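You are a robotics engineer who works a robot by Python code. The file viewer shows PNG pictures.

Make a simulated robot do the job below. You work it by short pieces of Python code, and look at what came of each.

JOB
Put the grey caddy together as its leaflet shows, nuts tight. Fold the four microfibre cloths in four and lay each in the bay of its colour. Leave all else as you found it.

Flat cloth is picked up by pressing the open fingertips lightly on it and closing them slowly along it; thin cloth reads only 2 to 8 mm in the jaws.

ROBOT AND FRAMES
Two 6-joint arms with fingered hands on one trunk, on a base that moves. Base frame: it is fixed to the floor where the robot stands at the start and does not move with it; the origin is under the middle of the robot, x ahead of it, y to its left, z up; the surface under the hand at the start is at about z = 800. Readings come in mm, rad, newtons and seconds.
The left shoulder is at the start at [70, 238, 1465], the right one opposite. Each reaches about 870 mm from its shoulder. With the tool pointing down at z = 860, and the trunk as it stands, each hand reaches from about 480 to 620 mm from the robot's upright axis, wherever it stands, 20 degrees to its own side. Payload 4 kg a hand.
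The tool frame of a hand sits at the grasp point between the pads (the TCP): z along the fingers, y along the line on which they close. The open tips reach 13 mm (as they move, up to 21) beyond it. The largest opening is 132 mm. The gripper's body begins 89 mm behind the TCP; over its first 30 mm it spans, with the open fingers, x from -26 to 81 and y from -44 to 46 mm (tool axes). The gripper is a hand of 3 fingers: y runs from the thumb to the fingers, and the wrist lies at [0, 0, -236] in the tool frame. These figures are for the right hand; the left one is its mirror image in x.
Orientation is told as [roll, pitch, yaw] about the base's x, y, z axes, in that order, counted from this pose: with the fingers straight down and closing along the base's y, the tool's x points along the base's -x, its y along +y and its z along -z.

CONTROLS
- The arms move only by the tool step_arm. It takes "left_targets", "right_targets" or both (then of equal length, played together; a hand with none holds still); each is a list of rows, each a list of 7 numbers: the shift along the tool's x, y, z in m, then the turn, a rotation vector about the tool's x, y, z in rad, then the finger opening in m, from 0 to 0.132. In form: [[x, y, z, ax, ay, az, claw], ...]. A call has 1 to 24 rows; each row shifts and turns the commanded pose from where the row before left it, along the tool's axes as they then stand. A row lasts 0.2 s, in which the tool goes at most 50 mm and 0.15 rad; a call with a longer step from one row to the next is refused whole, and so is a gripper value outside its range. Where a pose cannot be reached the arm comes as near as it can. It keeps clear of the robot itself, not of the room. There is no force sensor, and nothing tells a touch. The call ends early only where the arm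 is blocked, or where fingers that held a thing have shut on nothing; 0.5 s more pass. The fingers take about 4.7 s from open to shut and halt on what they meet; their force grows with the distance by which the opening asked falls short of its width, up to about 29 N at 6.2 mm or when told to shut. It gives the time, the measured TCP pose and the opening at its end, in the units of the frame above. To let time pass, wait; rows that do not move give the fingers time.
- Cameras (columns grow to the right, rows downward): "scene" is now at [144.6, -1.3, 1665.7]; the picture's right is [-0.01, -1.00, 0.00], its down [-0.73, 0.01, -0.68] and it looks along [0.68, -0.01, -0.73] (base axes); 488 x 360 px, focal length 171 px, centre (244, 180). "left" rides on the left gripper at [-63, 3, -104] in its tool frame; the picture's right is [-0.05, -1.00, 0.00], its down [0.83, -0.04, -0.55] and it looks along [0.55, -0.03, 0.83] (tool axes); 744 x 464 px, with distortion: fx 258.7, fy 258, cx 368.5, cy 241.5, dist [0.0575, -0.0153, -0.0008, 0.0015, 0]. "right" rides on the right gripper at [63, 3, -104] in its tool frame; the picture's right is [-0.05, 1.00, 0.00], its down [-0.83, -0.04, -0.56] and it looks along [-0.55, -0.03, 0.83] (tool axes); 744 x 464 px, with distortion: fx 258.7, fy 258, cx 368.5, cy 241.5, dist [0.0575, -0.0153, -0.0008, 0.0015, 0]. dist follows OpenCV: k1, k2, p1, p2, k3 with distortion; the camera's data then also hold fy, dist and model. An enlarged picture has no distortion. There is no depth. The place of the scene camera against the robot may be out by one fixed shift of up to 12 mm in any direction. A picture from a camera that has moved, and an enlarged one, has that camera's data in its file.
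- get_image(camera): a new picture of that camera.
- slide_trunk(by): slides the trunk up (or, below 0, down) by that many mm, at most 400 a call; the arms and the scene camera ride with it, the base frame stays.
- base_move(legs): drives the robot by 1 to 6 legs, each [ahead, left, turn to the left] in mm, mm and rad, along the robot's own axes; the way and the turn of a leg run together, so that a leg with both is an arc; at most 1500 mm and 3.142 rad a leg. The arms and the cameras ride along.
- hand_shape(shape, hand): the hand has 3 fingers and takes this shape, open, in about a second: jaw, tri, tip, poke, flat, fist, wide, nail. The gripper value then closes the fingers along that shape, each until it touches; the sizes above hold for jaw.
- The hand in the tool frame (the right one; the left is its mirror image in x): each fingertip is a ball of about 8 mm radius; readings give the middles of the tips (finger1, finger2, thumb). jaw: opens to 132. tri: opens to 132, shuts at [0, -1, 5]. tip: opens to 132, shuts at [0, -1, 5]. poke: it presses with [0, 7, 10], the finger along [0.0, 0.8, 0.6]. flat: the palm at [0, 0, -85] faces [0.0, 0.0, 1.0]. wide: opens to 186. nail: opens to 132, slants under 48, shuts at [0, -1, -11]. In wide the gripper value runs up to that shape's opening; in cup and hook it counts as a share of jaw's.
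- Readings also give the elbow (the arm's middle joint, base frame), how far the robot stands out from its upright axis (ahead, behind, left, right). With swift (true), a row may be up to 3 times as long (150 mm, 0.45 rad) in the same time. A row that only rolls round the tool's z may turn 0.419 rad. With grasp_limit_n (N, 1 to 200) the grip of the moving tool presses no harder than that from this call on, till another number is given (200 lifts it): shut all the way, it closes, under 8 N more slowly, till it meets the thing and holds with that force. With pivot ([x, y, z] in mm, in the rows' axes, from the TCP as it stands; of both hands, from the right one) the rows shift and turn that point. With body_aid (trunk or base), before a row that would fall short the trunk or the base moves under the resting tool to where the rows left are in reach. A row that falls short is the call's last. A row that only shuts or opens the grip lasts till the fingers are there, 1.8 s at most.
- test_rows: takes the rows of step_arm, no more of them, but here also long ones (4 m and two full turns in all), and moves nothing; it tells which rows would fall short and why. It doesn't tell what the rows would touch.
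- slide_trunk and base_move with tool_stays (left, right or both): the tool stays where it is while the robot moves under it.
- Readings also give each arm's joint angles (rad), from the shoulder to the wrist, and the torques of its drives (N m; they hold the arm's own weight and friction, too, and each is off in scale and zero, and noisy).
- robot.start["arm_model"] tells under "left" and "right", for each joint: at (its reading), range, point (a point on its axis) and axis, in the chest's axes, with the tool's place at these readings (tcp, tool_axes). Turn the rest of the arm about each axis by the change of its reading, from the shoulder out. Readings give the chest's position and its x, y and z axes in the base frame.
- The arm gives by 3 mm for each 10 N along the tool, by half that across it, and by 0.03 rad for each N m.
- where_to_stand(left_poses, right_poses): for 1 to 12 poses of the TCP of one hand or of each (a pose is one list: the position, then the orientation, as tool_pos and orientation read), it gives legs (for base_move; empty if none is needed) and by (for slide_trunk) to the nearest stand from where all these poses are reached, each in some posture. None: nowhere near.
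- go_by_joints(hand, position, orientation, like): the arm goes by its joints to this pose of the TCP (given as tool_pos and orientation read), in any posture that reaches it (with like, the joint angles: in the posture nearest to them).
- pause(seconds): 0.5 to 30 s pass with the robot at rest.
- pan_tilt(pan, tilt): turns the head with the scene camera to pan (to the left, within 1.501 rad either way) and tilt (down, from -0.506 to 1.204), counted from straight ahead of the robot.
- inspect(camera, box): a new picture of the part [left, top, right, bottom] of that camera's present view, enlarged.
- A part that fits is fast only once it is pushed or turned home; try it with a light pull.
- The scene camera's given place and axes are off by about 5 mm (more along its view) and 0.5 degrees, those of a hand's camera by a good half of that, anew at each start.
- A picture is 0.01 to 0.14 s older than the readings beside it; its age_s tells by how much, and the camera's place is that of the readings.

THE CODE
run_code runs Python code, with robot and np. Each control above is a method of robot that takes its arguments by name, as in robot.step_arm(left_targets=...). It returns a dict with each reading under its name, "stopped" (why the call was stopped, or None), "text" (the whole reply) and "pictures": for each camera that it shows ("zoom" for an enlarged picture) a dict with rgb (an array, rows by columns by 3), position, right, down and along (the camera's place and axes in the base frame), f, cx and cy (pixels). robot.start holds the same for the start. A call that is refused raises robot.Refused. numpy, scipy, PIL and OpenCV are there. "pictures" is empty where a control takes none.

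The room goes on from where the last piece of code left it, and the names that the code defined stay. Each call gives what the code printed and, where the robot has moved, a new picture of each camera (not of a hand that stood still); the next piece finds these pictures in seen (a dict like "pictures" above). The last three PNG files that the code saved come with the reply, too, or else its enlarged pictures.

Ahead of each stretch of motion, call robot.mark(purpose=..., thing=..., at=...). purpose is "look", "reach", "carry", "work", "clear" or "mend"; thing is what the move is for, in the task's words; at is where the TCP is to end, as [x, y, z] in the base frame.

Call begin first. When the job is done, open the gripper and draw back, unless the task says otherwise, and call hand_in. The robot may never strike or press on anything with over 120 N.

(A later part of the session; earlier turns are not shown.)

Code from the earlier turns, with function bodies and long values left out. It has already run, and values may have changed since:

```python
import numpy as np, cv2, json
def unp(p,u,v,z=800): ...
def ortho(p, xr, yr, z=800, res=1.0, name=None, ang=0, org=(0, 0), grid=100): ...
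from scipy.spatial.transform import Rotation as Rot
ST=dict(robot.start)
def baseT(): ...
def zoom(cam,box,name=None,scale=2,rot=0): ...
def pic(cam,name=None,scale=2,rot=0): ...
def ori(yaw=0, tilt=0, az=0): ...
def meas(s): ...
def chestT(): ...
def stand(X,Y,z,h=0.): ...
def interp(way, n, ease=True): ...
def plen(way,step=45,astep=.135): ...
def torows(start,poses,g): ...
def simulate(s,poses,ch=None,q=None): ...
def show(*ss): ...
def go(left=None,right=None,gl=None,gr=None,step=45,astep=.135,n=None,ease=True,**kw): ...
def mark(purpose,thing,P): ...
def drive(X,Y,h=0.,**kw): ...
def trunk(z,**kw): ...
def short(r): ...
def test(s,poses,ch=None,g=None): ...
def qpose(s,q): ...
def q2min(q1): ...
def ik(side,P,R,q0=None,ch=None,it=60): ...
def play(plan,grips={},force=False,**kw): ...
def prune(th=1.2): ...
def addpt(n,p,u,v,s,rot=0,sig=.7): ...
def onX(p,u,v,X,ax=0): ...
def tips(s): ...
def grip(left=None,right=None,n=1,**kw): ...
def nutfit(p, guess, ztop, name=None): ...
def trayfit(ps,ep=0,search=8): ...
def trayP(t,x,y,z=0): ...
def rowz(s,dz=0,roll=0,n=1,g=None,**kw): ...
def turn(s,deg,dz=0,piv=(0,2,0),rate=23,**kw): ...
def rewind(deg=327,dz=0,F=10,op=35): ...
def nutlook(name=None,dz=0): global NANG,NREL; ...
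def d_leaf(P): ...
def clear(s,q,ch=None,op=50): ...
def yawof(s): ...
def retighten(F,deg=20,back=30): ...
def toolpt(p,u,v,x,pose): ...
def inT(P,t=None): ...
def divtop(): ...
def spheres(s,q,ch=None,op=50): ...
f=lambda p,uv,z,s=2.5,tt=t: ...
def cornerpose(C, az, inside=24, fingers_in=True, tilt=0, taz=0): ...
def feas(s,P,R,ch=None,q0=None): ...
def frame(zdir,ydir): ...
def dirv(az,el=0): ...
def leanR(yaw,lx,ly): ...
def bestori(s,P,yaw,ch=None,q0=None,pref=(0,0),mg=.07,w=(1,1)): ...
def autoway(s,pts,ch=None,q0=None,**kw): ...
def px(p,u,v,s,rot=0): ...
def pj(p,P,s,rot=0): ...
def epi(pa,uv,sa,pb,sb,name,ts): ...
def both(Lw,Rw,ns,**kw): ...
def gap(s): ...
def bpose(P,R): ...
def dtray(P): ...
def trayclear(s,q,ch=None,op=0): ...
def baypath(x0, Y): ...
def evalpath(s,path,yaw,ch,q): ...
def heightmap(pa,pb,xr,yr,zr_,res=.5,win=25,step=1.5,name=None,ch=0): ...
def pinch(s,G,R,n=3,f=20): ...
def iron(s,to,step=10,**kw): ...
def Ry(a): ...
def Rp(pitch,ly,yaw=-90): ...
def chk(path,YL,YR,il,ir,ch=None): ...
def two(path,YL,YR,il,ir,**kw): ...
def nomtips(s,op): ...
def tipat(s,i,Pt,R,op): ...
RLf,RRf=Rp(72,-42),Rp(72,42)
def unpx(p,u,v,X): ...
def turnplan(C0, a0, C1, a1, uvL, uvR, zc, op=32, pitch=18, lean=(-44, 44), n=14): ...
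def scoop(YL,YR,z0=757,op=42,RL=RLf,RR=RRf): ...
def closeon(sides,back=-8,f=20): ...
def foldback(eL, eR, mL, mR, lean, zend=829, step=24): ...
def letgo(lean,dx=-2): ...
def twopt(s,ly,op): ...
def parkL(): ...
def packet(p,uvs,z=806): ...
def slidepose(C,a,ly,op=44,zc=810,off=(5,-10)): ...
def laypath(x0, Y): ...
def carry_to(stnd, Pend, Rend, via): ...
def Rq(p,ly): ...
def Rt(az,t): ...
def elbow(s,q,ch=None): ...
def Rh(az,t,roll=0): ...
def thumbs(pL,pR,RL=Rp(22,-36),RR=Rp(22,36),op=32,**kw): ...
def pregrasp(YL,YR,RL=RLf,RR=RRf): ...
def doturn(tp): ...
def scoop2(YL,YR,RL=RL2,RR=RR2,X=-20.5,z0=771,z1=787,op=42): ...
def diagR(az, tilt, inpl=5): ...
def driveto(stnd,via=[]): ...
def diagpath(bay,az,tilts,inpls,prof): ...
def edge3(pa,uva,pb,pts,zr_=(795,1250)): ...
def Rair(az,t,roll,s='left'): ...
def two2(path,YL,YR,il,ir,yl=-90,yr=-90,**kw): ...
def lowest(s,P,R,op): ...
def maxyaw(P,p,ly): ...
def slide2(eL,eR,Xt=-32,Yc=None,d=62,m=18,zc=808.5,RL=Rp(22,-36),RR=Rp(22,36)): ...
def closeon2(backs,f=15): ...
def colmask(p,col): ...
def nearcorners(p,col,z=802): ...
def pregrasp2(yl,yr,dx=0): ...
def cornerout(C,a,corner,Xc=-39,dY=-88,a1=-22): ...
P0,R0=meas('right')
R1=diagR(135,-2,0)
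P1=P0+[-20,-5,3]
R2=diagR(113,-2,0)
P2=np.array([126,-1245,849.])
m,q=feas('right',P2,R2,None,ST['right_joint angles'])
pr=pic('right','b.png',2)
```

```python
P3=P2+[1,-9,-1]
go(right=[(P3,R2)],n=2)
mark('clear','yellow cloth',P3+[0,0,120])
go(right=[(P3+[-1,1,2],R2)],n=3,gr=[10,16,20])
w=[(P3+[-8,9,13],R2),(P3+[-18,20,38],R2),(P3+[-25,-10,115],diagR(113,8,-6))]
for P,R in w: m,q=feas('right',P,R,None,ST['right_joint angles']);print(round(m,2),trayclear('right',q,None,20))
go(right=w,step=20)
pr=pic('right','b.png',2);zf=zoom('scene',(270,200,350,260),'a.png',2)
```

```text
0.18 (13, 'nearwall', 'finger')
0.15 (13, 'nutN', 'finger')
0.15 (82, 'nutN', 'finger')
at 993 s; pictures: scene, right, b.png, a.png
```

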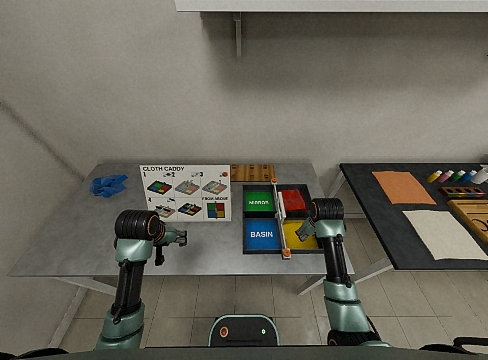

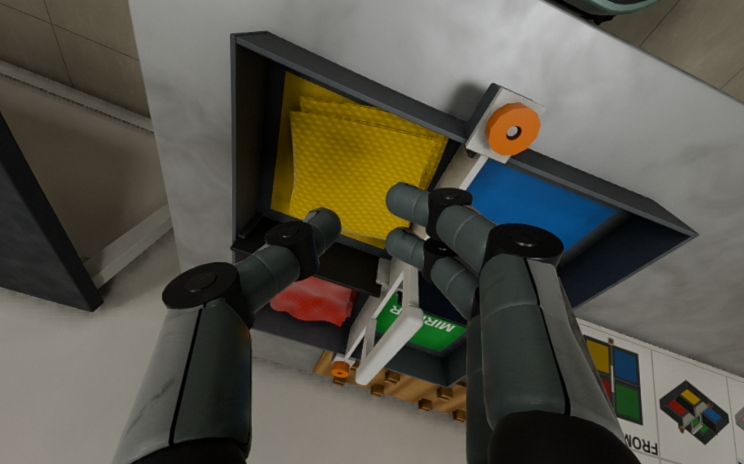

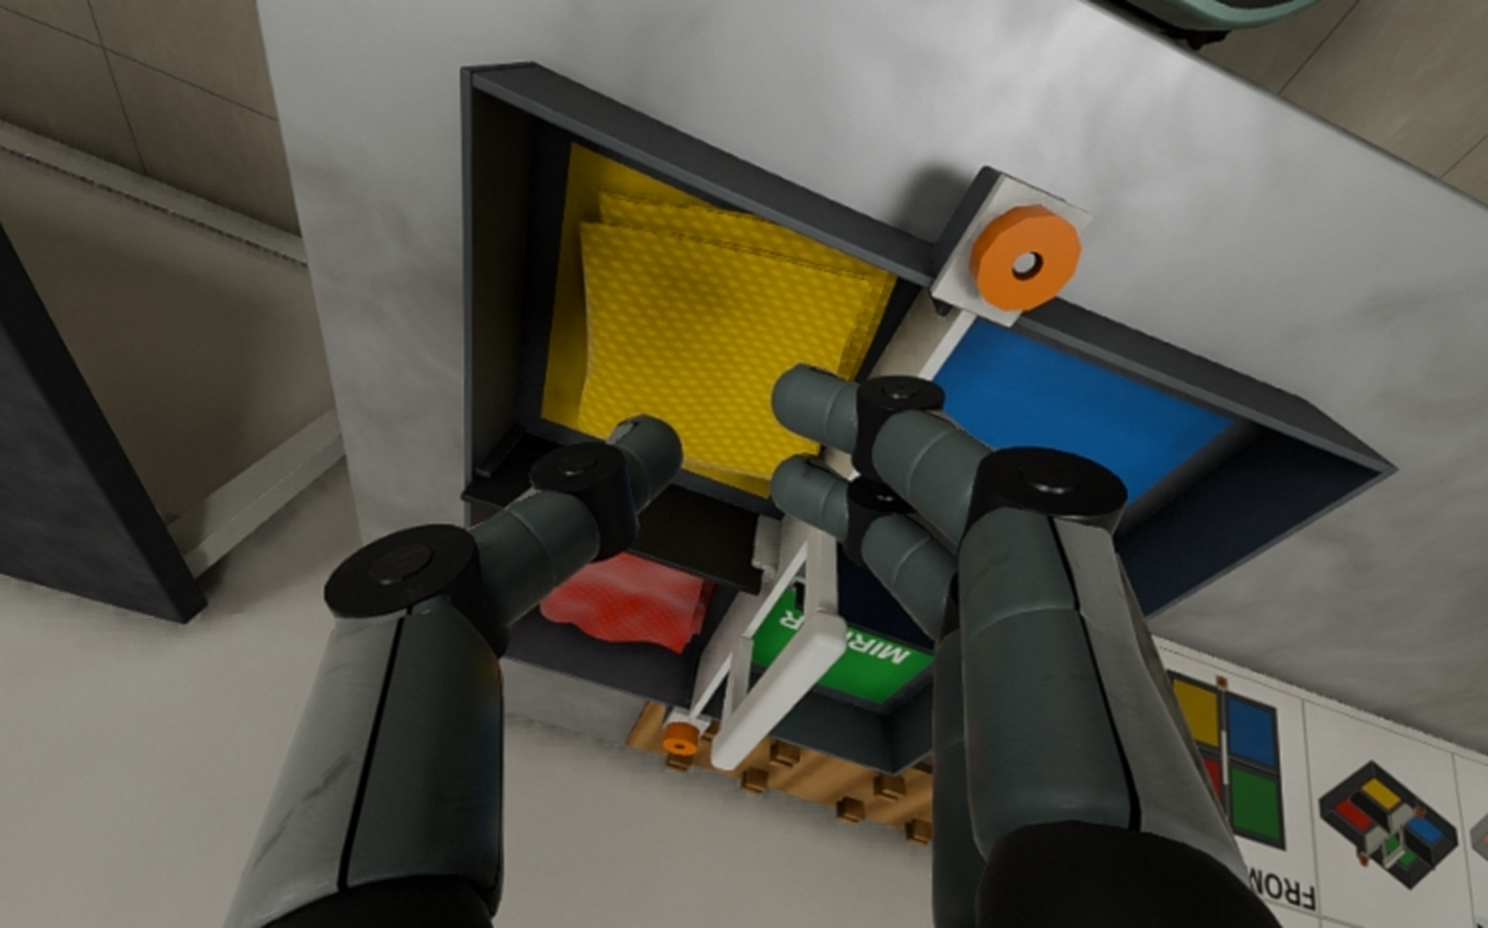

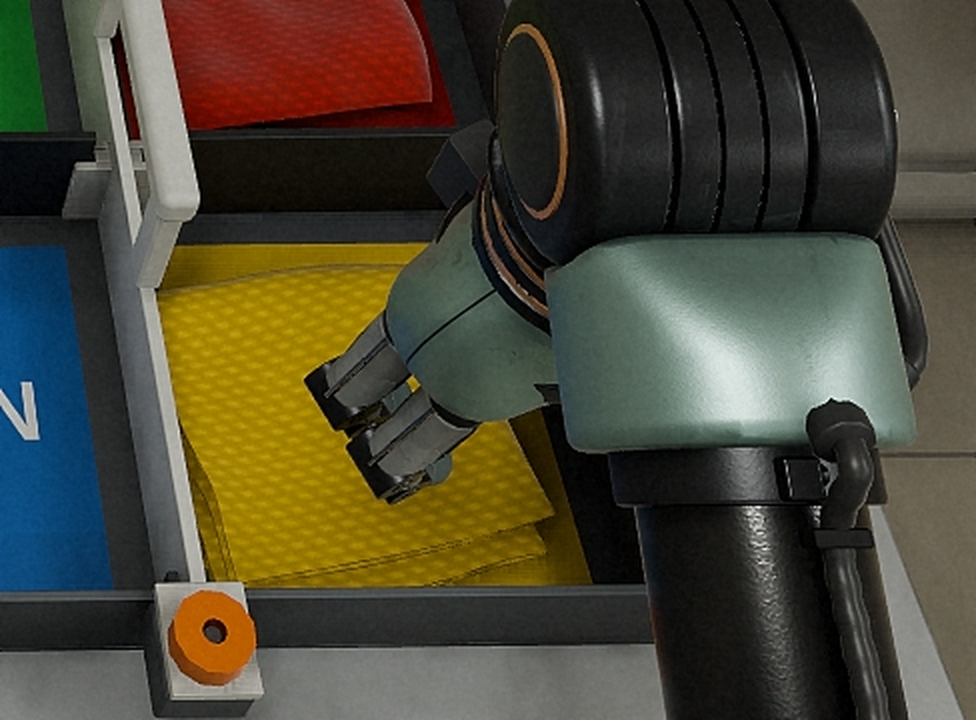

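```python
zr=zoom('right',(255,60,475,260),'a.png',2)
im=ortho(zr,(70,275),(-1390,-1180),z=814,res=.3,name='b.png',grid=50)
```

```text
at 993 s; pictures: a.png, b.png
```

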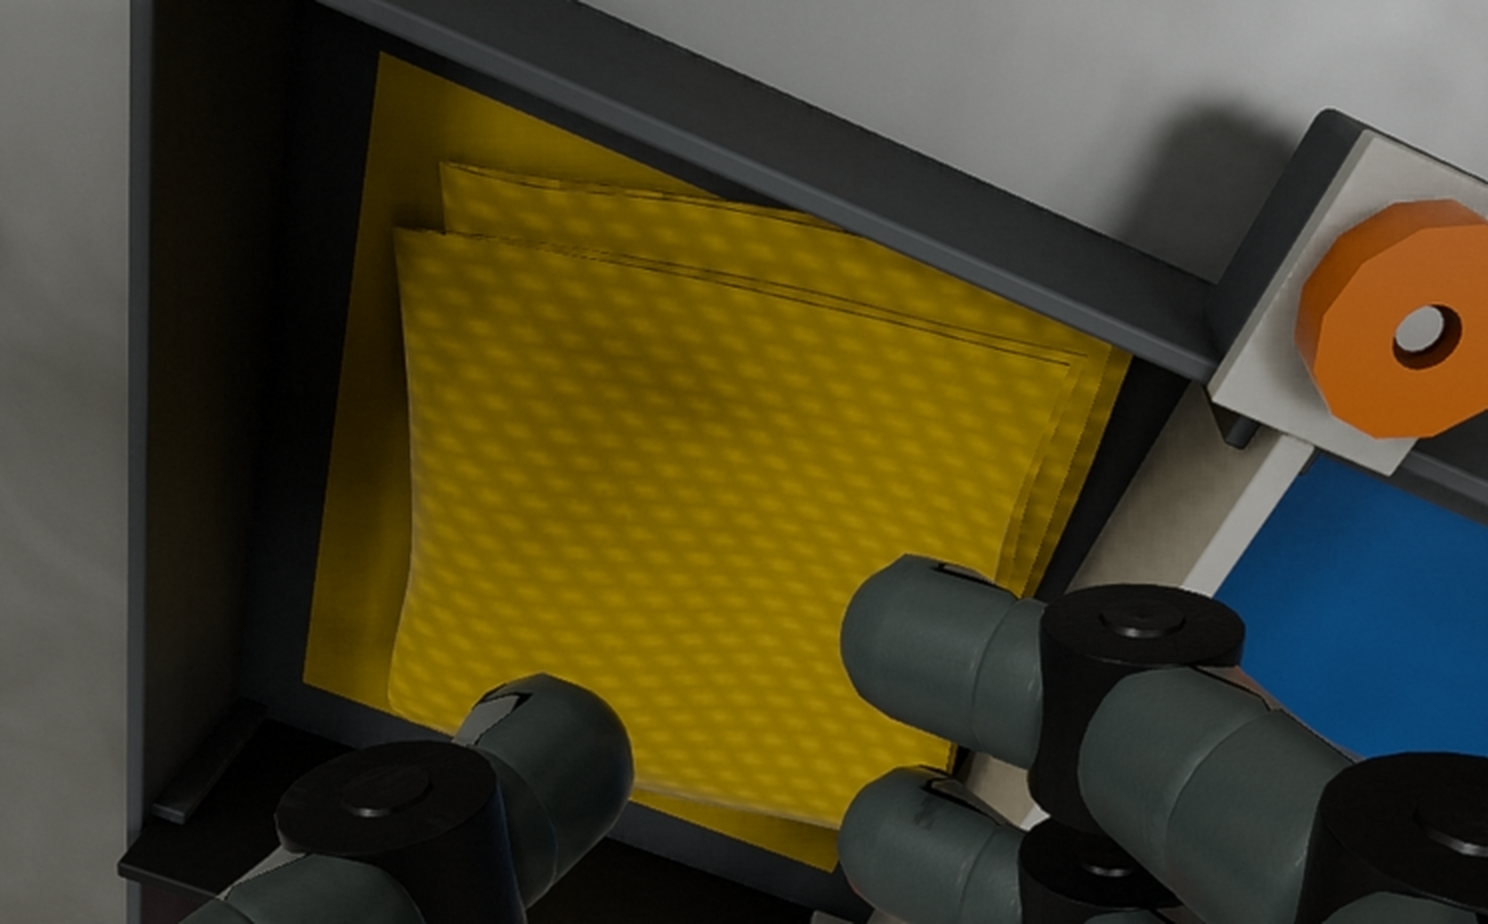

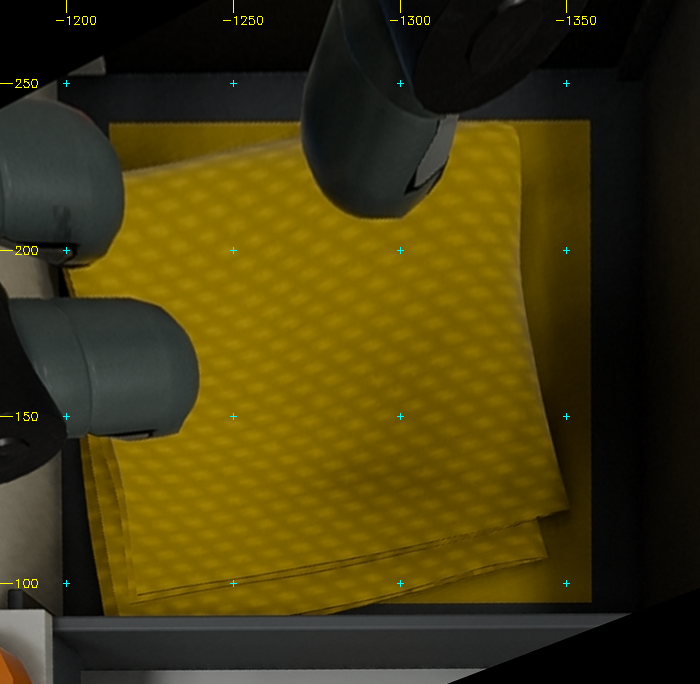

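```python
mark('reach','blue cloth',[100,-560,1035])
Pp,Rpk=bpose((440,-260,1035),Rp(14,8))
print(simulate('right',interp([meas('right'),(Pp,Rpk)],12))[:2])
go(right=[(Pp,Rpk)],step=40)
driveto((-335,-310,0))
show()
ps=pic('scene')
u,v=pj(ps,[510,-170,810],1)[0];print(u,v)
zb=zoom('scene',(u-32,v-24,u+32,v+24),'a.png',2)
u,v=pj(ps,[560,-620,810],1)[0];print(u,v)
```

```text
(0.0068219697747304445, 0.10144305300115741)
base [-329.9 -311.1   -0. ]
left [  57.8  -67.5 1015.6] rpy [   1.8   12.  -170.6] grip 31.5 q [-0.16, 0.07, 2.27, 0.07, -1.9, -1.35]
right [ 107.2 -575.5 1035.4] rpy [ 14.    8.  -88.6] grip 19.5 q [0.0, 0.32, 2.14, 0.47, -1.84, 0.22]
219.0 182.0
289.0 176.0
at 1000 s; pictures: scene, right, left, a.png
```

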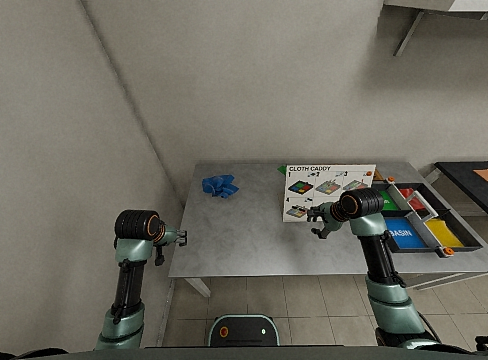

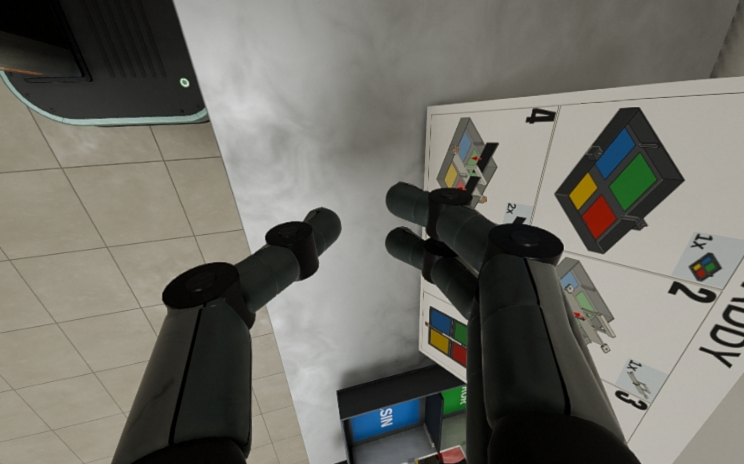

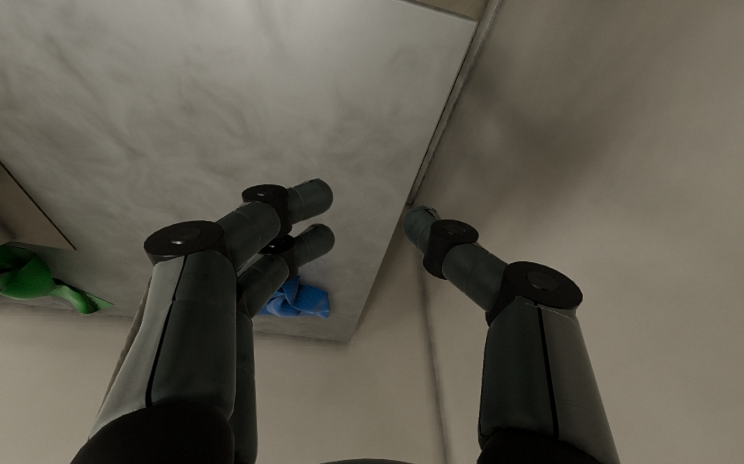

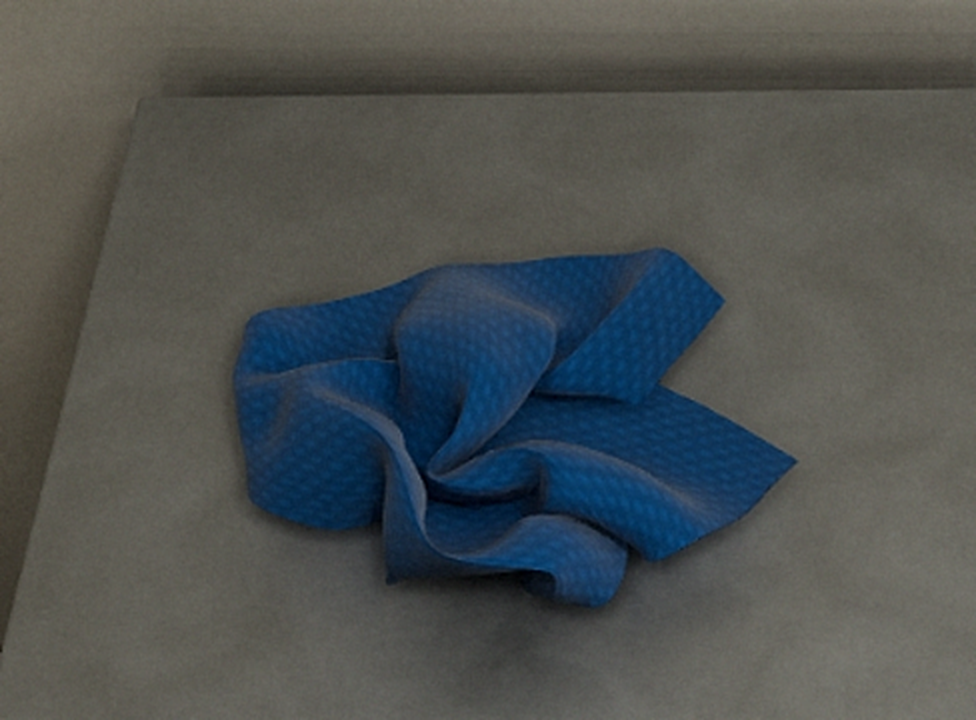

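```python
p0=pic('scene')
from PIL import Image
Image.fromarray(p0['rgb']).resize((976,720),Image.BICUBIC).save('s0.png')
```

```text
at 1000 s; pictures: s0.png
```

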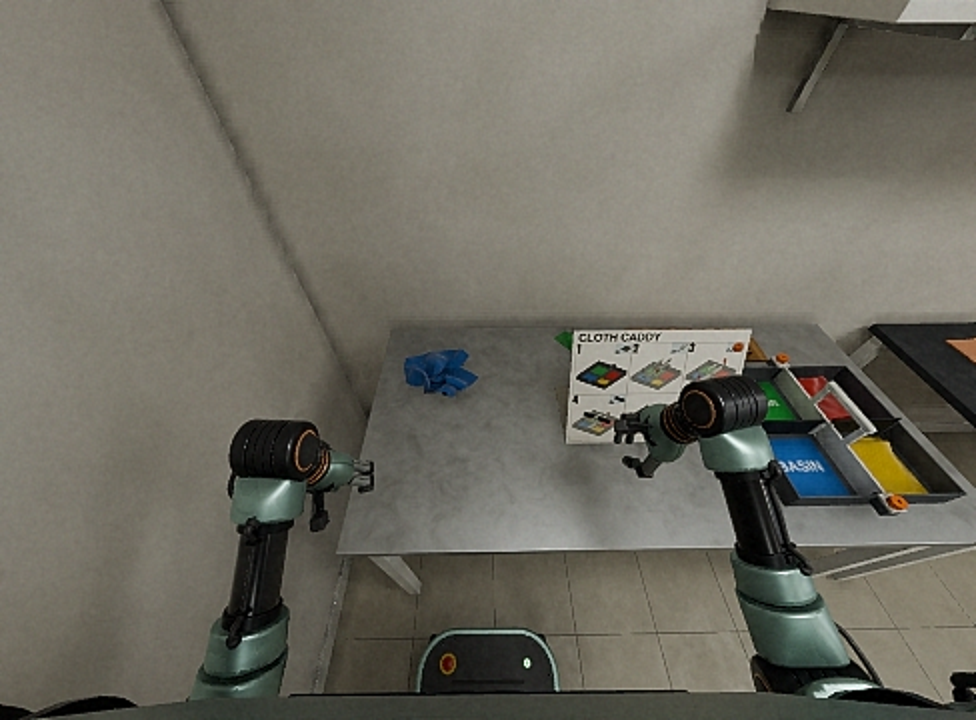

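```python
zb=zoom('scene',(196,166,246,204),'zb.png',2)
print(zb['rgb'].shape)
for uv in [(797,461),(724,300),(388,583)]: print(unp(*px(zb,*uv,2),803))
print(ST.keys())
print({k:ST[k] for k in ST if 'stand' in k or 'out' in k})
```

```text
(360, 488, 3)
[ 455.4 -283.3  803. ]
[ 524.  -258.4  803. ]
[ 409.5 -157.3  803. ]
dict_keys(['stopped', 'text', 't', 'left_tool_pos', 'left_orientation', 'left_grip_width', 'left_shape', 'left_fingertips', 'left_joint angles', 'left_joint torques', 'left_elbow', 'right_tool_pos', 'right_orientation', 'right_grip_width', 'right_shape', 'right_fingertips', 'right_joint angles', 'right_joint torques', 'right_elbow', 'trunk travel left (down, up)', 'robot x, y, heading', 'stands out', 'chest position', 'chest axes', 'head pan, tilt', 'pictures', 'arm_model', 'taken', 'left hand out of reach, approached as far as the arm can', "left joints allow a turn about the tool's z of", "right joints allow a turn about the tool's z of", 'cut short', 'right hand out of reach, approached as far as the arm can'])
{'stands out': [490.0, 260.0, 310.0, 400.0], 'left hand out of reach, approached as far as the arm can': "row 3 (row 3: the arm would meet the robot's body; short by 14.0 mm and 0.035 rad)", "left joints allow a turn about the tool's z of": [1.571, -4.363], "right joints allow a turn about the tool's z of": [2.793, -3.142], 'right hand out of reach, approached as far as the arm can': "row 3 (row 3: the arm would meet the robot's body; short by 17.0 mm and 0.105 rad)"}
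at 1000 s; pictures: zb.png
```

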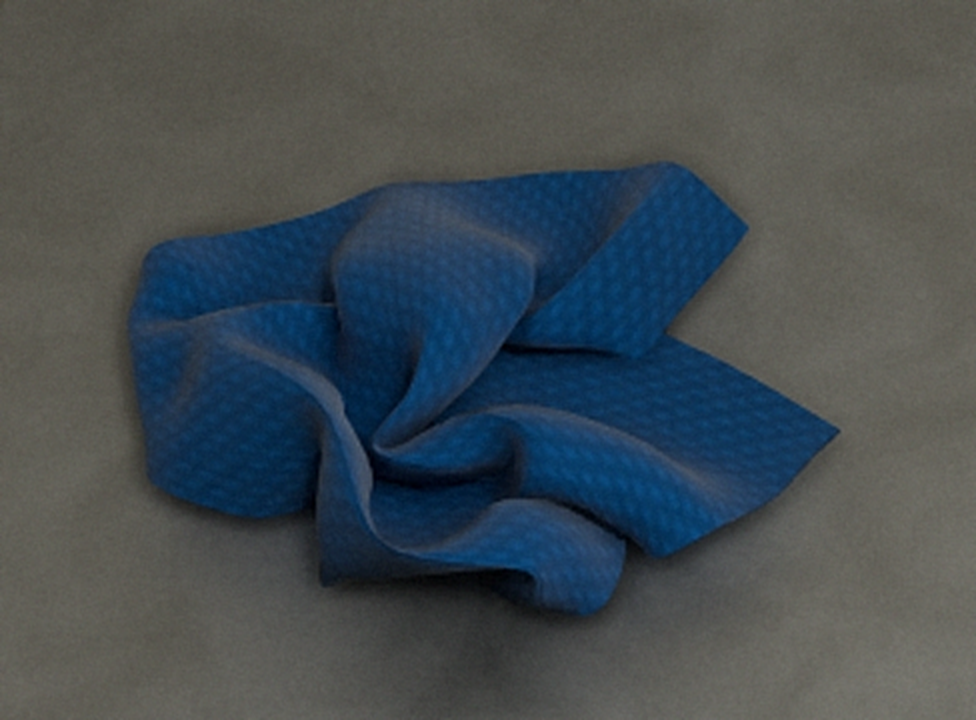

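```python
for uv in [(840,431),(748,228),(323,585),(670,335),(660,555),(770,500),(640,355),(675,163),(150,250),(155,485)]: print(uv,np.round(unp(*px(zb,*uv,2),802)))
ortho(zb,(340,680),(-360,0),z=802,res=.5,name='o.png',grid=50);
print(RLf,RRf)
```

```text
(840, 431) [ 468. -297.  802.]
(748, 228) [ 557. -266.  802.]
(323, 585) [ 410. -137.  802.]
(670, 335) [ 510. -241.  802.]
(660, 555) [ 420. -241.  802.]
(770, 500) [ 441. -275.  802.]
(640, 355) [ 501. -231.  802.]
(675, 163) [ 588. -240.  802.]
(150, 250) [550. -64. 802.]
(155, 485) [450. -79. 802.]
[[ 0.6  0.3  0.7]
 [ 0.7  0.  -0.7]
 [-0.2  1.  -0.2]] [[-0.6  0.3  0.7]
 [ 0.7  0.   0.7]
 [ 0.2  1.  -0.2]]
at 1000 s; pictures: o.png
```

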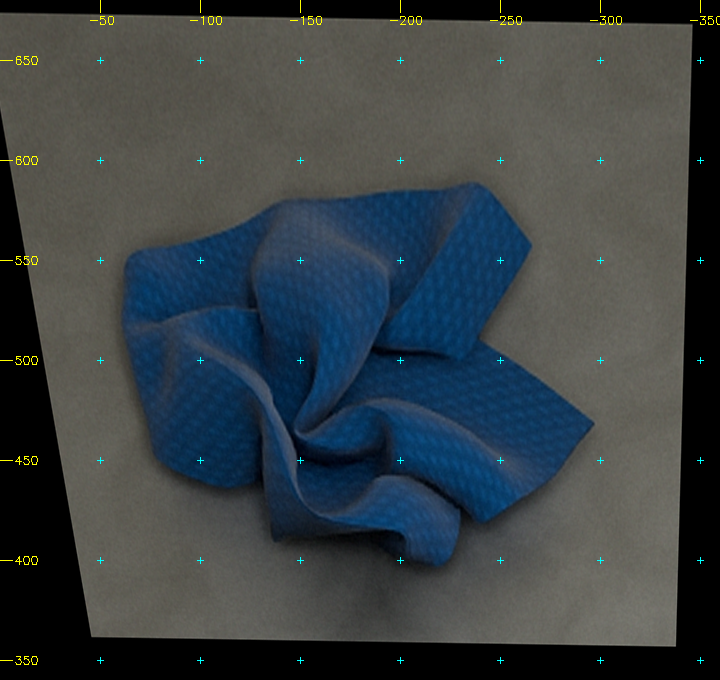

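```python
print(ST['left_shape'],ST['right_shape']);show()
Bp=np.array([541,-243,816.]);Ap=np.array([483,-260,814.])
def Rl(yaw,l): return ori(yaw,0,0)@Rot.from_rotvec([0,np.radians(l),0]).as_matrix()
print(Rl(-122,12)[:,2],Rl(-37,12)[:,2])
for X in(-110,-80,-50):
  for z in(1400,1450,1490):
    print(X,z,'L',[round(feas('left',Bp,Rl(-122,l),stand(X,-350,z,0))[0],2) for l in(0,8,15,22)],'R',[[round(feas('right',Ap,Rl(-37,-l),stand(X,-350,z,np.radians(h)))[0],2) for l in(0,8,15,22)] for h in(10,15,20)])
```

```text
jaw jaw
left [  57.8  -67.5 1015.6] rpy [   1.8   12.  -170.6] grip 31.5 q [-0.16, 0.07, 2.27, 0.07, -1.9, -1.35]
right [ 107.2 -575.5 1035.4] rpy [ 14.    8.  -88.6] grip 19.5 q [0.0, 0.32, 2.14, 0.47, -1.84, 0.22]
[ 0.1  0.2 -1. ] [-0.2  0.1 -1. ]
-110 1400 L [-0.52, -0.46, -0.44, -0.44] R [[-0.43, -0.47, -0.8, -1.2], [-0.22, -0.16, -0.13, -0.59], [-0.01, 0.03, -0.05, -0.47]]
-110 1450 L [-0.74, -0.69, -0.67, -0.68] R [[-0.72, -0.98, -0.87, -1.15], [-0.47, -0.42, -0.59, -0.57], [-0.31, -0.25, -0.23, -0.25]]
-110 1490 L [-0.94, -0.89, -0.87, -0.88] R [[-0.88, -1.07, -1.31, -1.19], [-0.67, -0.62, -0.78, -0.78], [-0.53, -0.47, -0.46, -0.5]]
-80 1400 L [-0.3, -0.24, -0.23, -0.23] R [[-0.24, -0.7, -1.31, -2.22], [-0.0, -0.58, -1.19, -1.74], [0.02, -0.29, -0.8, -1.26]]
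-80 1450 L [-0.54, -0.49, -0.48, -0.55] R [[-0.56, -0.68, -1.02, -1.42], [-0.29, -0.4, -0.4, -0.75], [-0.13, -0.04, -0.02, -0.34]]
-80 1490 L [-0.74, -0.7, -0.68, -0.73] R [[-0.91, -1.1, -1.04, -1.34], [-0.51, -0.62, -0.86, -0.78], [-0.36, -0.32, -0.39, -0.41]]
-50 1400 L [-0.05, 0.03, -0.02, -0.39] R [[-0.99, -1.91, -2.6, -3.2], [-0.7, -1.41, -2.0, -2.53], [-0.29, -0.92, -1.45, -1.92]]
-50 1450 L [-0.34, -0.29, -0.29, -0.34] R [[-0.47, -0.98, -1.3, -1.67], [-0.08, -0.35, -1.08, -1.65], [0.01, -0.39, -0.88, -1.31]]
-50 1490 L [-0.55, -0.51, -0.5, -0.6] R [[-0.66, -0.88, -1.23, -1.66], [-0.37, -0.4, -0.64, -1.01], [-0.2, -0.15, -0.5, -0.52]]
at 1000 s; pictures: none, as the robot has not moved
```

```python
for X in(-80,-50,-20):
  for z in(1360,1400,1440):
    print(X,z,'L',[round(feas('left',Bp,Rl(-122,-l),stand(X,-350,z,0))[0],2) for l in(0,8,15,22)],'R',[[round(feas('right',Ap,Rl(-37,l),stand(X,-350,z,np.radians(h)))[0],2) for l in(0,8,15,22)] for h in(10,15,20)])
print(ST['text'][:1500])
```

```text
-80 1360 L [-0.12, -0.22, -0.32, -0.44] R [[-0.63, -0.07, -0.19, -0.32], [-0.37, 0.02, 0.11, -0.15], [-0.02, 0.06, 0.13, 0.21]]
-80 1400 L [-0.3, -0.39, -0.49, -0.6] R [[-0.24, -0.28, -0.38, -0.48], [-0.0, -0.09, -0.21, -0.35], [0.02, 0.1, -0.03, -0.2]]
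-80 1440 L [-0.49, -0.57, -0.67, -0.78] R [[-0.5, -0.48, -0.56, -0.68], [-0.23, -0.32, -0.42, -0.54], [-0.04, -0.17, -0.27, -0.4]]
-50 1360 L [0.05, 0.13, -0.32, -0.23] R [[-1.56, -0.7, -0.02, -0.11], [-1.05, -0.34, 0.01, 0.09], [-0.54, -0.01, 0.06, 0.13]]
-50 1400 L [-0.05, -0.17, -0.28, -0.4] R [[-0.99, -0.06, -0.18, -0.31], [-0.7, -0.02, 0.07, -0.14], [-0.29, 0.02, 0.09, 0.17]]
-50 1440 L [-0.29, -0.37, -0.47, -0.58] R [[-0.44, -0.35, -0.39, -0.5], [-0.01, -0.12, -0.23, -0.36], [-0.01, 0.07, -0.06, -0.21]]
-20 1360 L [-0.02, 0.06, 0.13, 0.21] R [[-2.28, -1.46, -0.75, -0.05], [-1.67, -0.94, -0.34, 0.01], [-1.1, -0.43, -0.0, 0.07]]
-20 1400 L [0.02, 0.1, -0.02, -0.19] R [[-1.9, -1.04, -0.21, -0.1], [-1.37, -0.65, -0.02, 0.06], [-0.86, -0.21, 0.02, 0.09]]
-20 1440 L [-0.04, -0.16, -0.27, -0.39] R [[-1.22, -0.4, -0.22, -0.32], [-0.93, -0.16, -0.02, -0.16], [-0.54, -0.01, 0.06, 0.16]]
taken
at 1000 s; pictures: none, as the robot has not moved
```

```python
pl=pic('left','l.png',1.3);pr=pic('right','r.png',1.3)
print(ST['chest position'],ST['robot x, y, heading'],ST['trunk travel left (down, up)'],chestT())
print(robot.start['text'][:3000])
```

```text
[41.3, -169.9, 1429.8] [39.0, -169.0, 0.534] [-876.0, 64.0] (array([-328.4, -313.1, 1429.8]), array([[ 1.,  0.,  0.],
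       [-0.,  1., -0.],
       [-0.,  0.,  1.]]))
t: 0.0
left_tool_pos: [485.9, 178.6, 968.1]
left_orientation: [0.0, 0.002, 0.0]
left_grip_width: 131.9
left_shape: jaw
left_fingertips: [[-12.2, 72.8, 5.1], [12.1, 74.5, 5.0], [-0.1, -74.9, 4.2]]
left_joint angles: [0.223, -0.169, 0.0, 1.574, -0.171, -1.796, 1.571]
left_joint torques: [9.77, -1.52, 0.01, 4.71, -0.09, -0.06, 0.0]
left_elbow: [169.0, 183.0, 1164.0]
right_tool_pos: [529.1, -193.0, 1022.5]
right_orientation: [0.0, 0.002, 0.0]
right_grip_width: 131.9
right_shape: jaw
right_fingertips: [[11.6, 74.0, 4.7], [-12.6, 73.7, 4.4], [0.1, -74.8, 4.0]]
right_joint angles: [0.391, -0.122, 0.0, 1.522, -0.12, -1.913, -1.566]
right_joint torques: [10.6, -1.15, -0.62, 5.5, 0.03, -0.04, 0.02]
right_elbow: [219.0, -199.0, 1183.0]
trunk travel left (down, up): [-911.0, 29.0]
robot x, y, heading: [-4.4, 1.4, -0.0]
stands out: [570.0, 240.0, 300.0, 300.0]
chest position: [3.7, -0.1, 1464.8]
chest axes: [[1.0, 0.0, -0.0025], [0.0, 1.0, 0.0], [0.0025, 0.0, 1.0]]
head pan, tilt: [-0.014, 0.819]
at 1000 s; pictures: l.png, r.png
```

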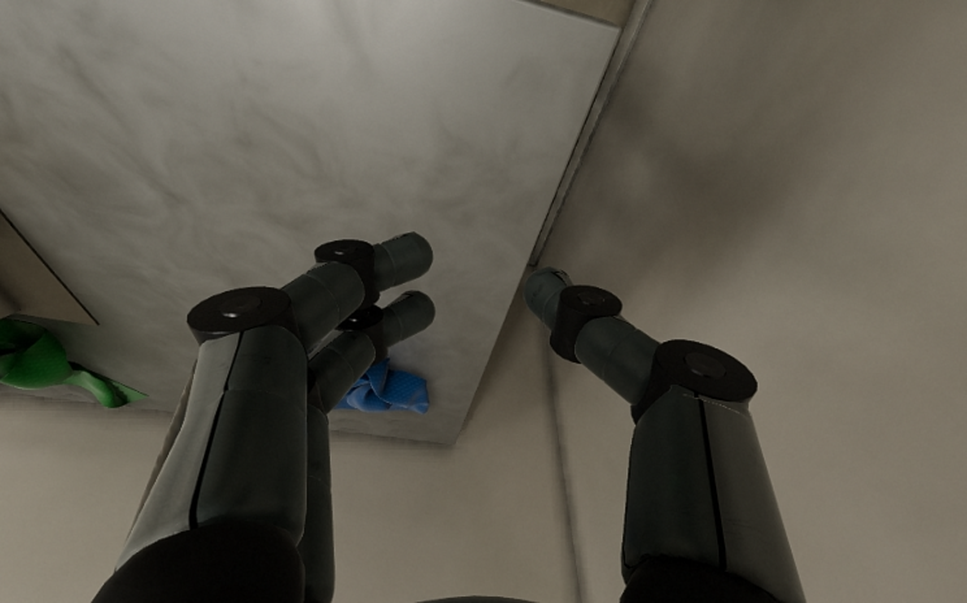

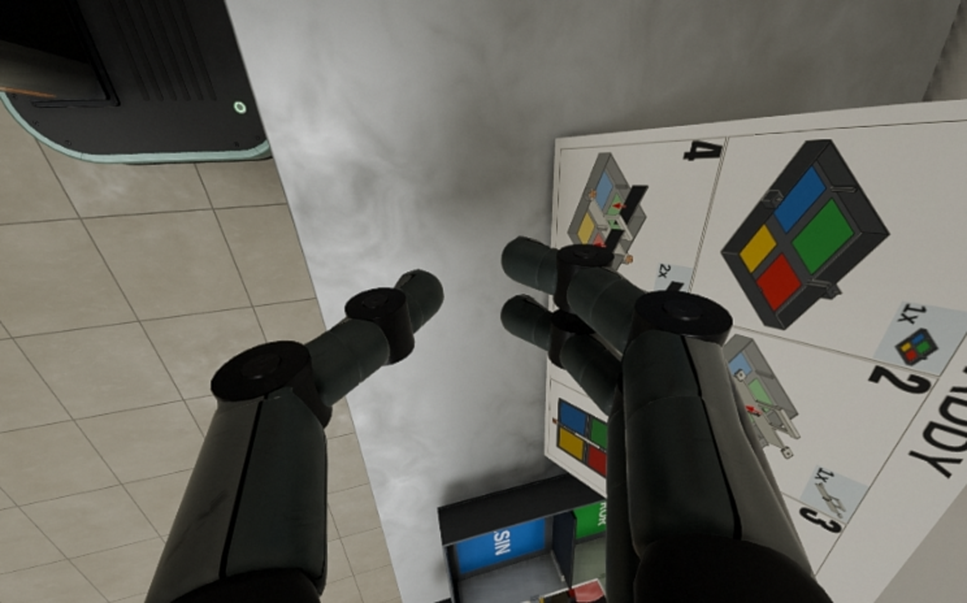

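```python
b=baseT()
for z in(150,200,250,300): print(z,np.round(unp(*px(pr,118,103,1.3),z)[:2]-b[:2]),np.round(unp(*px(pr,150,160,1.3),z)[:2]-b[:2]))
def Rc(az,l):
    # closing line (thumb->fingers) level at azimuth az; fingers leaned by l toward azimuth az-90
    return ori(az-90,l,az-90)
def best(s,P,azs,ch,ls=(-20,-12,-6,0,6,12,20)):
    r=[(round(feas(s,P,Rc(a,l),ch)[0],2),a,l) for a in azs for l in ls];return sorted(r,reverse=True)[:2]
for X in(-50,-10,30):
  for Y in(-330,-370):
    for h in(0,10,20):
      ch=stand(X,Y,1380,np.radians(h));print(X,Y,h,'L',best('left',Bp,(100,125,150),ch),'R',best('right',Ap,(55,75,95),ch))
```

```text
150 [-107.  -96.] [ -97. -203.]
200 [ -81. -102.] [ -71. -204.]
250 [ -55. -109.] [ -45. -205.]
300 [ -28. -115.] [ -19. -206.]
-50 -330 0 L [(0.06, 150, 0), (0.06, 125, 0)] R [(-0.63, 55, -20), (-0.87, 55, -12)]
-50 -330 10 L [(-0.46, 150, -12), (-0.5, 125, 0)] R [(-0.02, 55, -12), (-0.06, 75, -12)]
-50 -330 20 L [(-1.15, 150, -20), (-1.34, 150, -12)] R [(0.16, 75, -20), (0.15, 55, -20)]
-50 -370 0 L [(0.16, 150, -6), (0.09, 150, 0)] R [(-1.07, 55, -20), (-1.34, 75, -20)]
-50 -370 10 L [(-0.17, 125, 6), (-0.3, 150, 6)] R [(-0.14, 55, -12), (-0.27, 55, -20)]
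-50 -370 20 L [(-0.96, 150, -12), (-1.04, 150, -20)] R [(0.12, 55, -20), (0.05, 95, -12)]
-10 -330 0 L [(0.15, 150, -20), (0.09, 125, -12)] R [(-0.85, 55, -20), (-1.19, 75, -20)]
-10 -330 10 L [(-0.18, 150, -6), (-0.26, 150, -12)] R [(0.01, 75, -20), (-0.16, 55, -20)]
-10 -330 20 L [(-0.97, 150, -20), (-1.5, 150, -12)] R [(0.06, 75, -20), (0.06, 55, -20)]
-10 -370 0 L [(0.21, 150, -20), (0.14, 125, -12)] R [(-1.29, 55, -20), (-1.56, 55, -12)]
-10 -370 10 L [(-0.01, 150, -6), (-0.1, 125, -6)] R [(-0.19, 55, -20), (-0.24, 75, -20)]
-10 -370 20 L [(-0.71, 150, -20), (-0.75, 150, -12)] R [(0.04, 95, -20), (0.03, 75, -20)]
30 -330 0 L [(0.08, 125, -20), (0.07, 150, -20)] R [(-1.44, 95, -20), (-1.51, 75, -20)]
30 -330 10 L [(-0.01, 150, -20), (-0.23, 125, -20)] R [(-0.93, 75, -20), (-0.96, 55, -20)]
30 -330 20 L [(-1.13, 150, -20), (-1.25, 150, -12)] R [(-0.02, 55, -20), (-0.05, 75, -20)]
30 -370 0 L [(0.14, 150, -20), (0.14, 125, -20)] R [(-1.61, 75, -20), (-1.91, 95, -20)]
30 -370 10 L [(0.04, 150, -20), (-0.01, 100, -12)] R [(-0.74, 95, -20), (-1.1, 75, -20)]
30 -370 20 L [(-0.4, 150, -20), (-0.73, 150, -12)] R [(-0.35, 75, -20), (-0.37, 55, -20)]
at 1000 s; pictures: none, as the robot has not moved
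```

```python
S1=(-22,-358,0.);S2=(-55,-338,np.radians(20));CH=1385
c1=stand(S1[0],S1[1],CH,0);c2=stand(S2[0],S2[1],CH,S2[2])
for az in(-32,-50,-70):
    print(az,[round(feas('left',Bp,Rc(az,l),c1)[0],2) for l in(0,6,12,20)],[round(feas('left',Bp+[-10,15,100],Rc(az,l),c1)[0],2) for l in(0,6,12,20)])
q0=np.array(ST['right_joint angles']);q0[6]=-1.5
for az in(-127,-110,-90):
    print(az,[round(feas('right',Ap,Rc(az,l),c2)[0],2) for l in(0,6,12,20)],[round(feas('right',Ap+[0,-25,110],Rc(az,l),c2)[0],2) for l in(0,6,12,20)])
for P,R in[([430,-520,1150],Rp(25,10,-150)),([450,-540,1150],Rp(30,10,-170)),([470,-520,1150],Rp(40,15,-170))]:
    m,q=feas('right',P,R,c1);print(m,np.round(q,2),clear('right',q,c1))
```

```text
-32 [0.02, 0.08, 0.14, -0.05] [-0.08, 0.03, 0.1, 0.17]
-50 [0.02, 0.08, 0.11, -0.22] [-0.08, 0.03, 0.1, 0.17]
-70 [0.02, 0.09, -0.12, -0.33] [-0.08, 0.03, 0.08, 0.16]
-127 [-0.22, 0.01, 0.07, 0.15] [-0.39, -0.01, 0.06, 0.1]
-110 [-0.22, 0.01, 0.08, 0.18] [-0.39, -0.01, 0.06, 0.07]
-90 [-0.22, 0.01, 0.08, -0.15] [-0.39, -0.02, 0.04, 0.05]
-1.2717248343755585 [ 0.3 -0.2  0.   2.4 -0.2 -2.   0.9] leaflet 120 (finger) wall 189 (finger)
-0.522690688568525 [ 0.3 -0.1  0.   2.4  0.1 -2.   1.4] leaflet 114 (finger) wall 197 (finger)
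0.031261778274521895 [ 0.2 -0.1  0.   2.4  0.1 -1.9  1.4] leaflet 98 (finger) wall 200 (finger)
at 1000 s; pictures: none, as the robot has not moved
```

```python
b=baseT();sh=np.array([b[0]-S1[0],b[1]-S1[1],0])
RLb=Rc(-50,16);PLb=Bp+[-6,18,112]
PRb=np.array([480,-540,1150.]);RRb=Rp(45,15,-170)
mark('reach','blue cloth',PLb)
trunk(CH)
Lw=[(PLb+sh,RLb)];Rw=[(PRb+sh,RRb)]
for s,w in(('left',Lw),('right',Rw)):
    ps=interp([meas(s)]+w,10);r=simulate(s,ps);print(s,r[:2],[clear(s,q) for q in r[2][::3]])
go(left=Lw,right=Rw,gl=30,gr=42)
show()
drive(*S1)
show()
zb=zoom('scene',(150,200,250,275),'zb.png',2);pl=pic('left','l.png',2)
```

```text
left (0.03416941272598679, 0.0013999437087006683) ['leaflet 457 (finger) wall 603 (finger)', 'leaflet 398 (finger) wall 535 (finger)', 'leaflet 342 (finger) wall 450 (fore0)', 'leaflet 301 (finger) wall 378 (fore0)']
right (0.0740596429627591, 0.10868542011252824) ['leaflet 175 (finger) wall 538 (finger)', 'leaflet 184 (finger) wall 524 (finger)', 'leaflet 194 (finger) wall 509 (finger)', 'leaflet 204 (finger) wall 498 (finger)']
left [ 227.1 -178.   926.6] rpy [   0.   -16.1 -140. ] grip 30.7 q [0.65, -0.11, 1.02, 0.12, -1.88, -0.76]
right [ 170.9 -492.8 1150.1] rpy [  -5.3   46.5 -166. ] grip 40.1 q [0.12, 0.03, 2.42, 0.3, -1.74, 1.46]
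base [-23.467, -359.196, 0.007]
left [ 529.1 -215.5  926.9] rpy [  -0.   -16.1 -139.1] grip 30.7 q [0.65, -0.11, 1.03, 0.12, -1.88, -0.76]
right [ 478.5 -531.3 1149.8] rpy [  -5.3   46.5 -165. ] grip 40.1 q [0.12, 0.03, 2.42, 0.3, -1.74, 1.46]
at 1007 s; pictures: scene, right, left, zb.png, l.png
```

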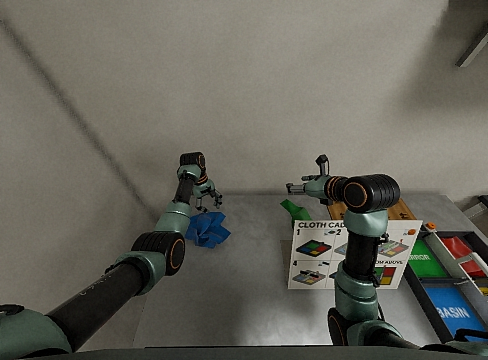

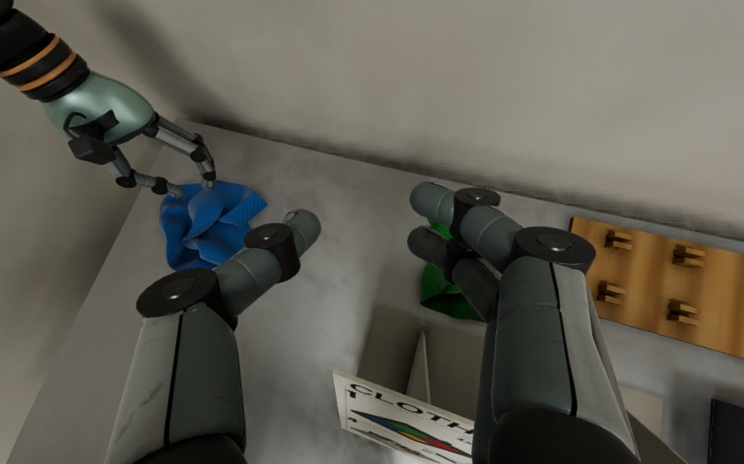

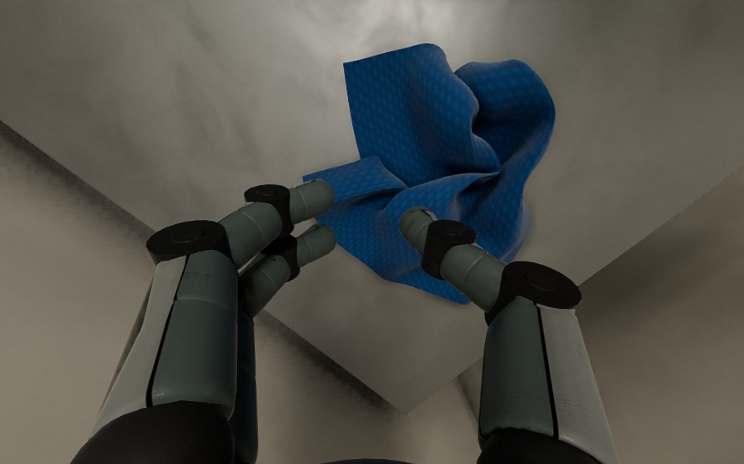

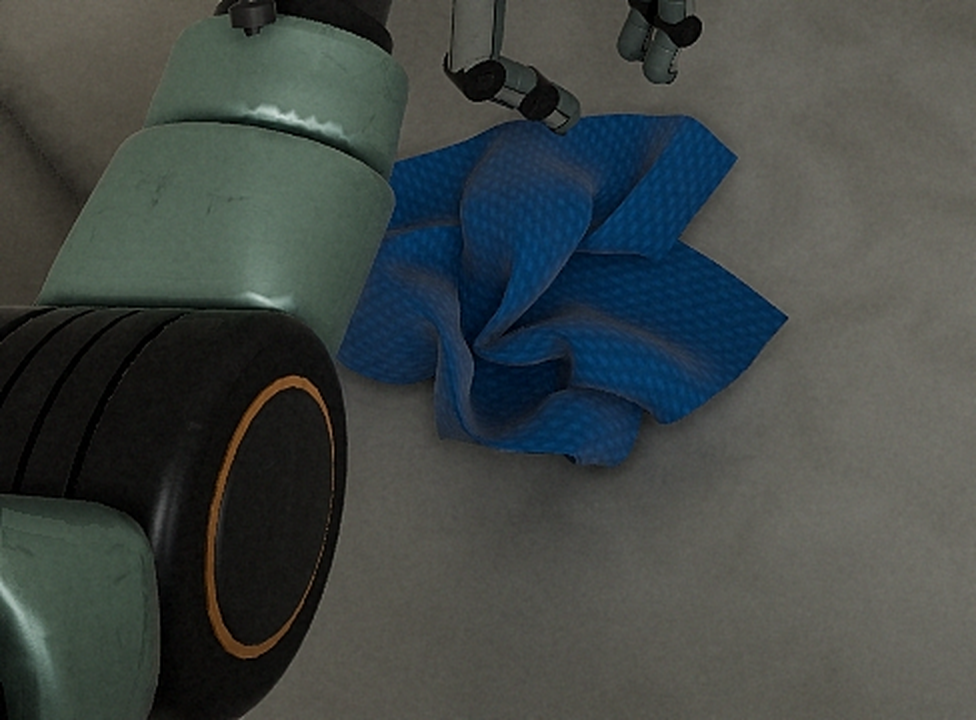

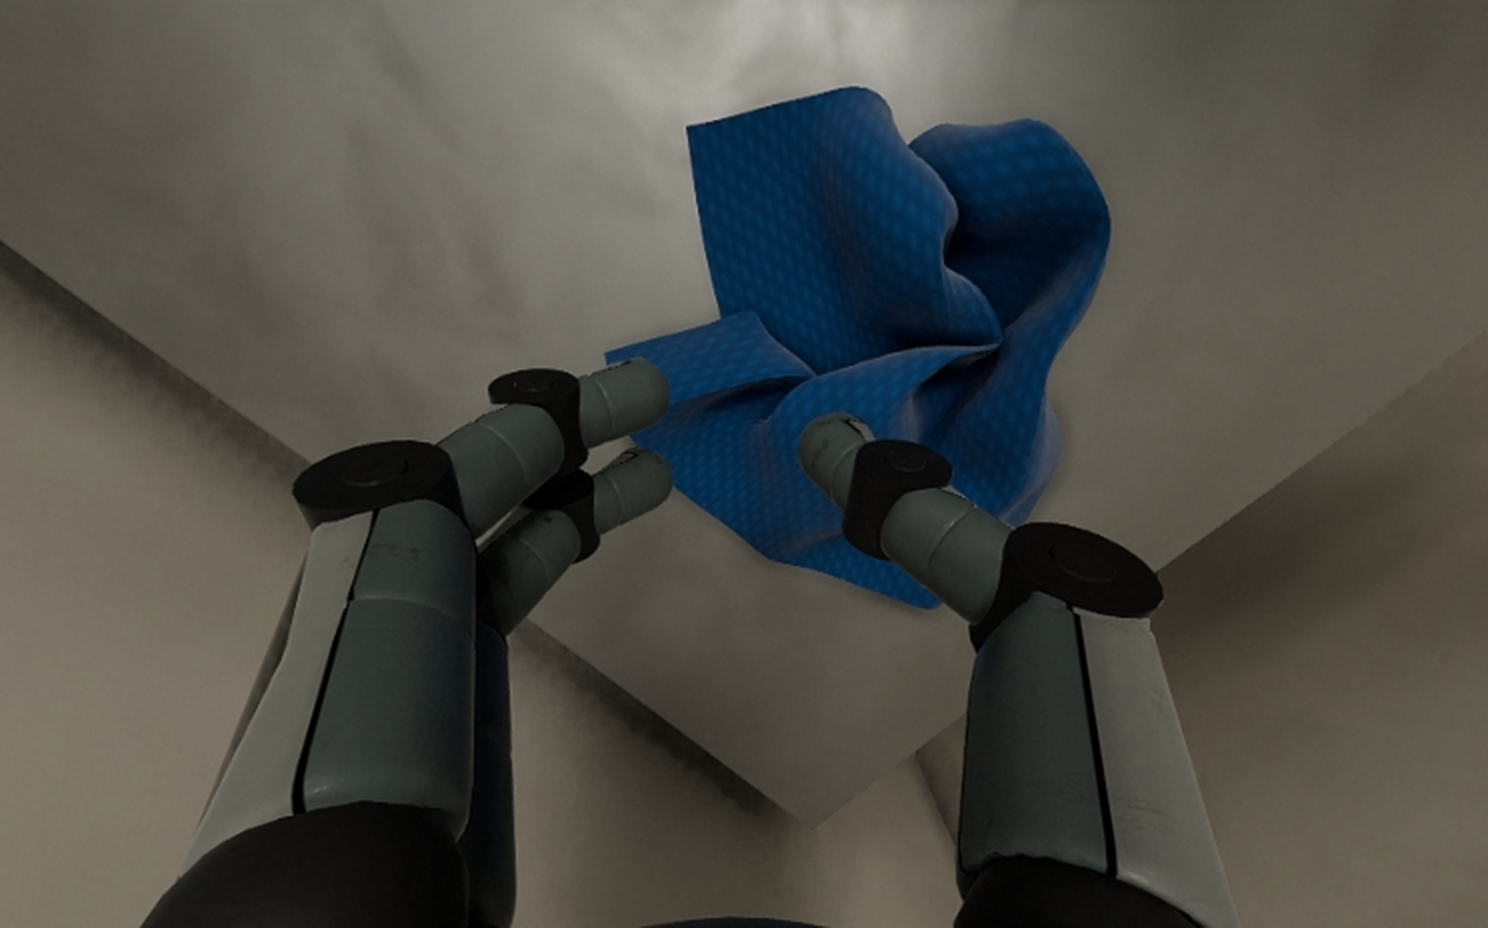

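```python
zl=zoom('left',(280,110,440,260),'zl.png',2);zr=zoom('right',(180,160,290,240),'zr.png',2);zb=zoom('scene',(200,206,236,238),'zb.png',2)
```

```text
at 1007 s; pictures: zl.png, zr.png, zb.png
```

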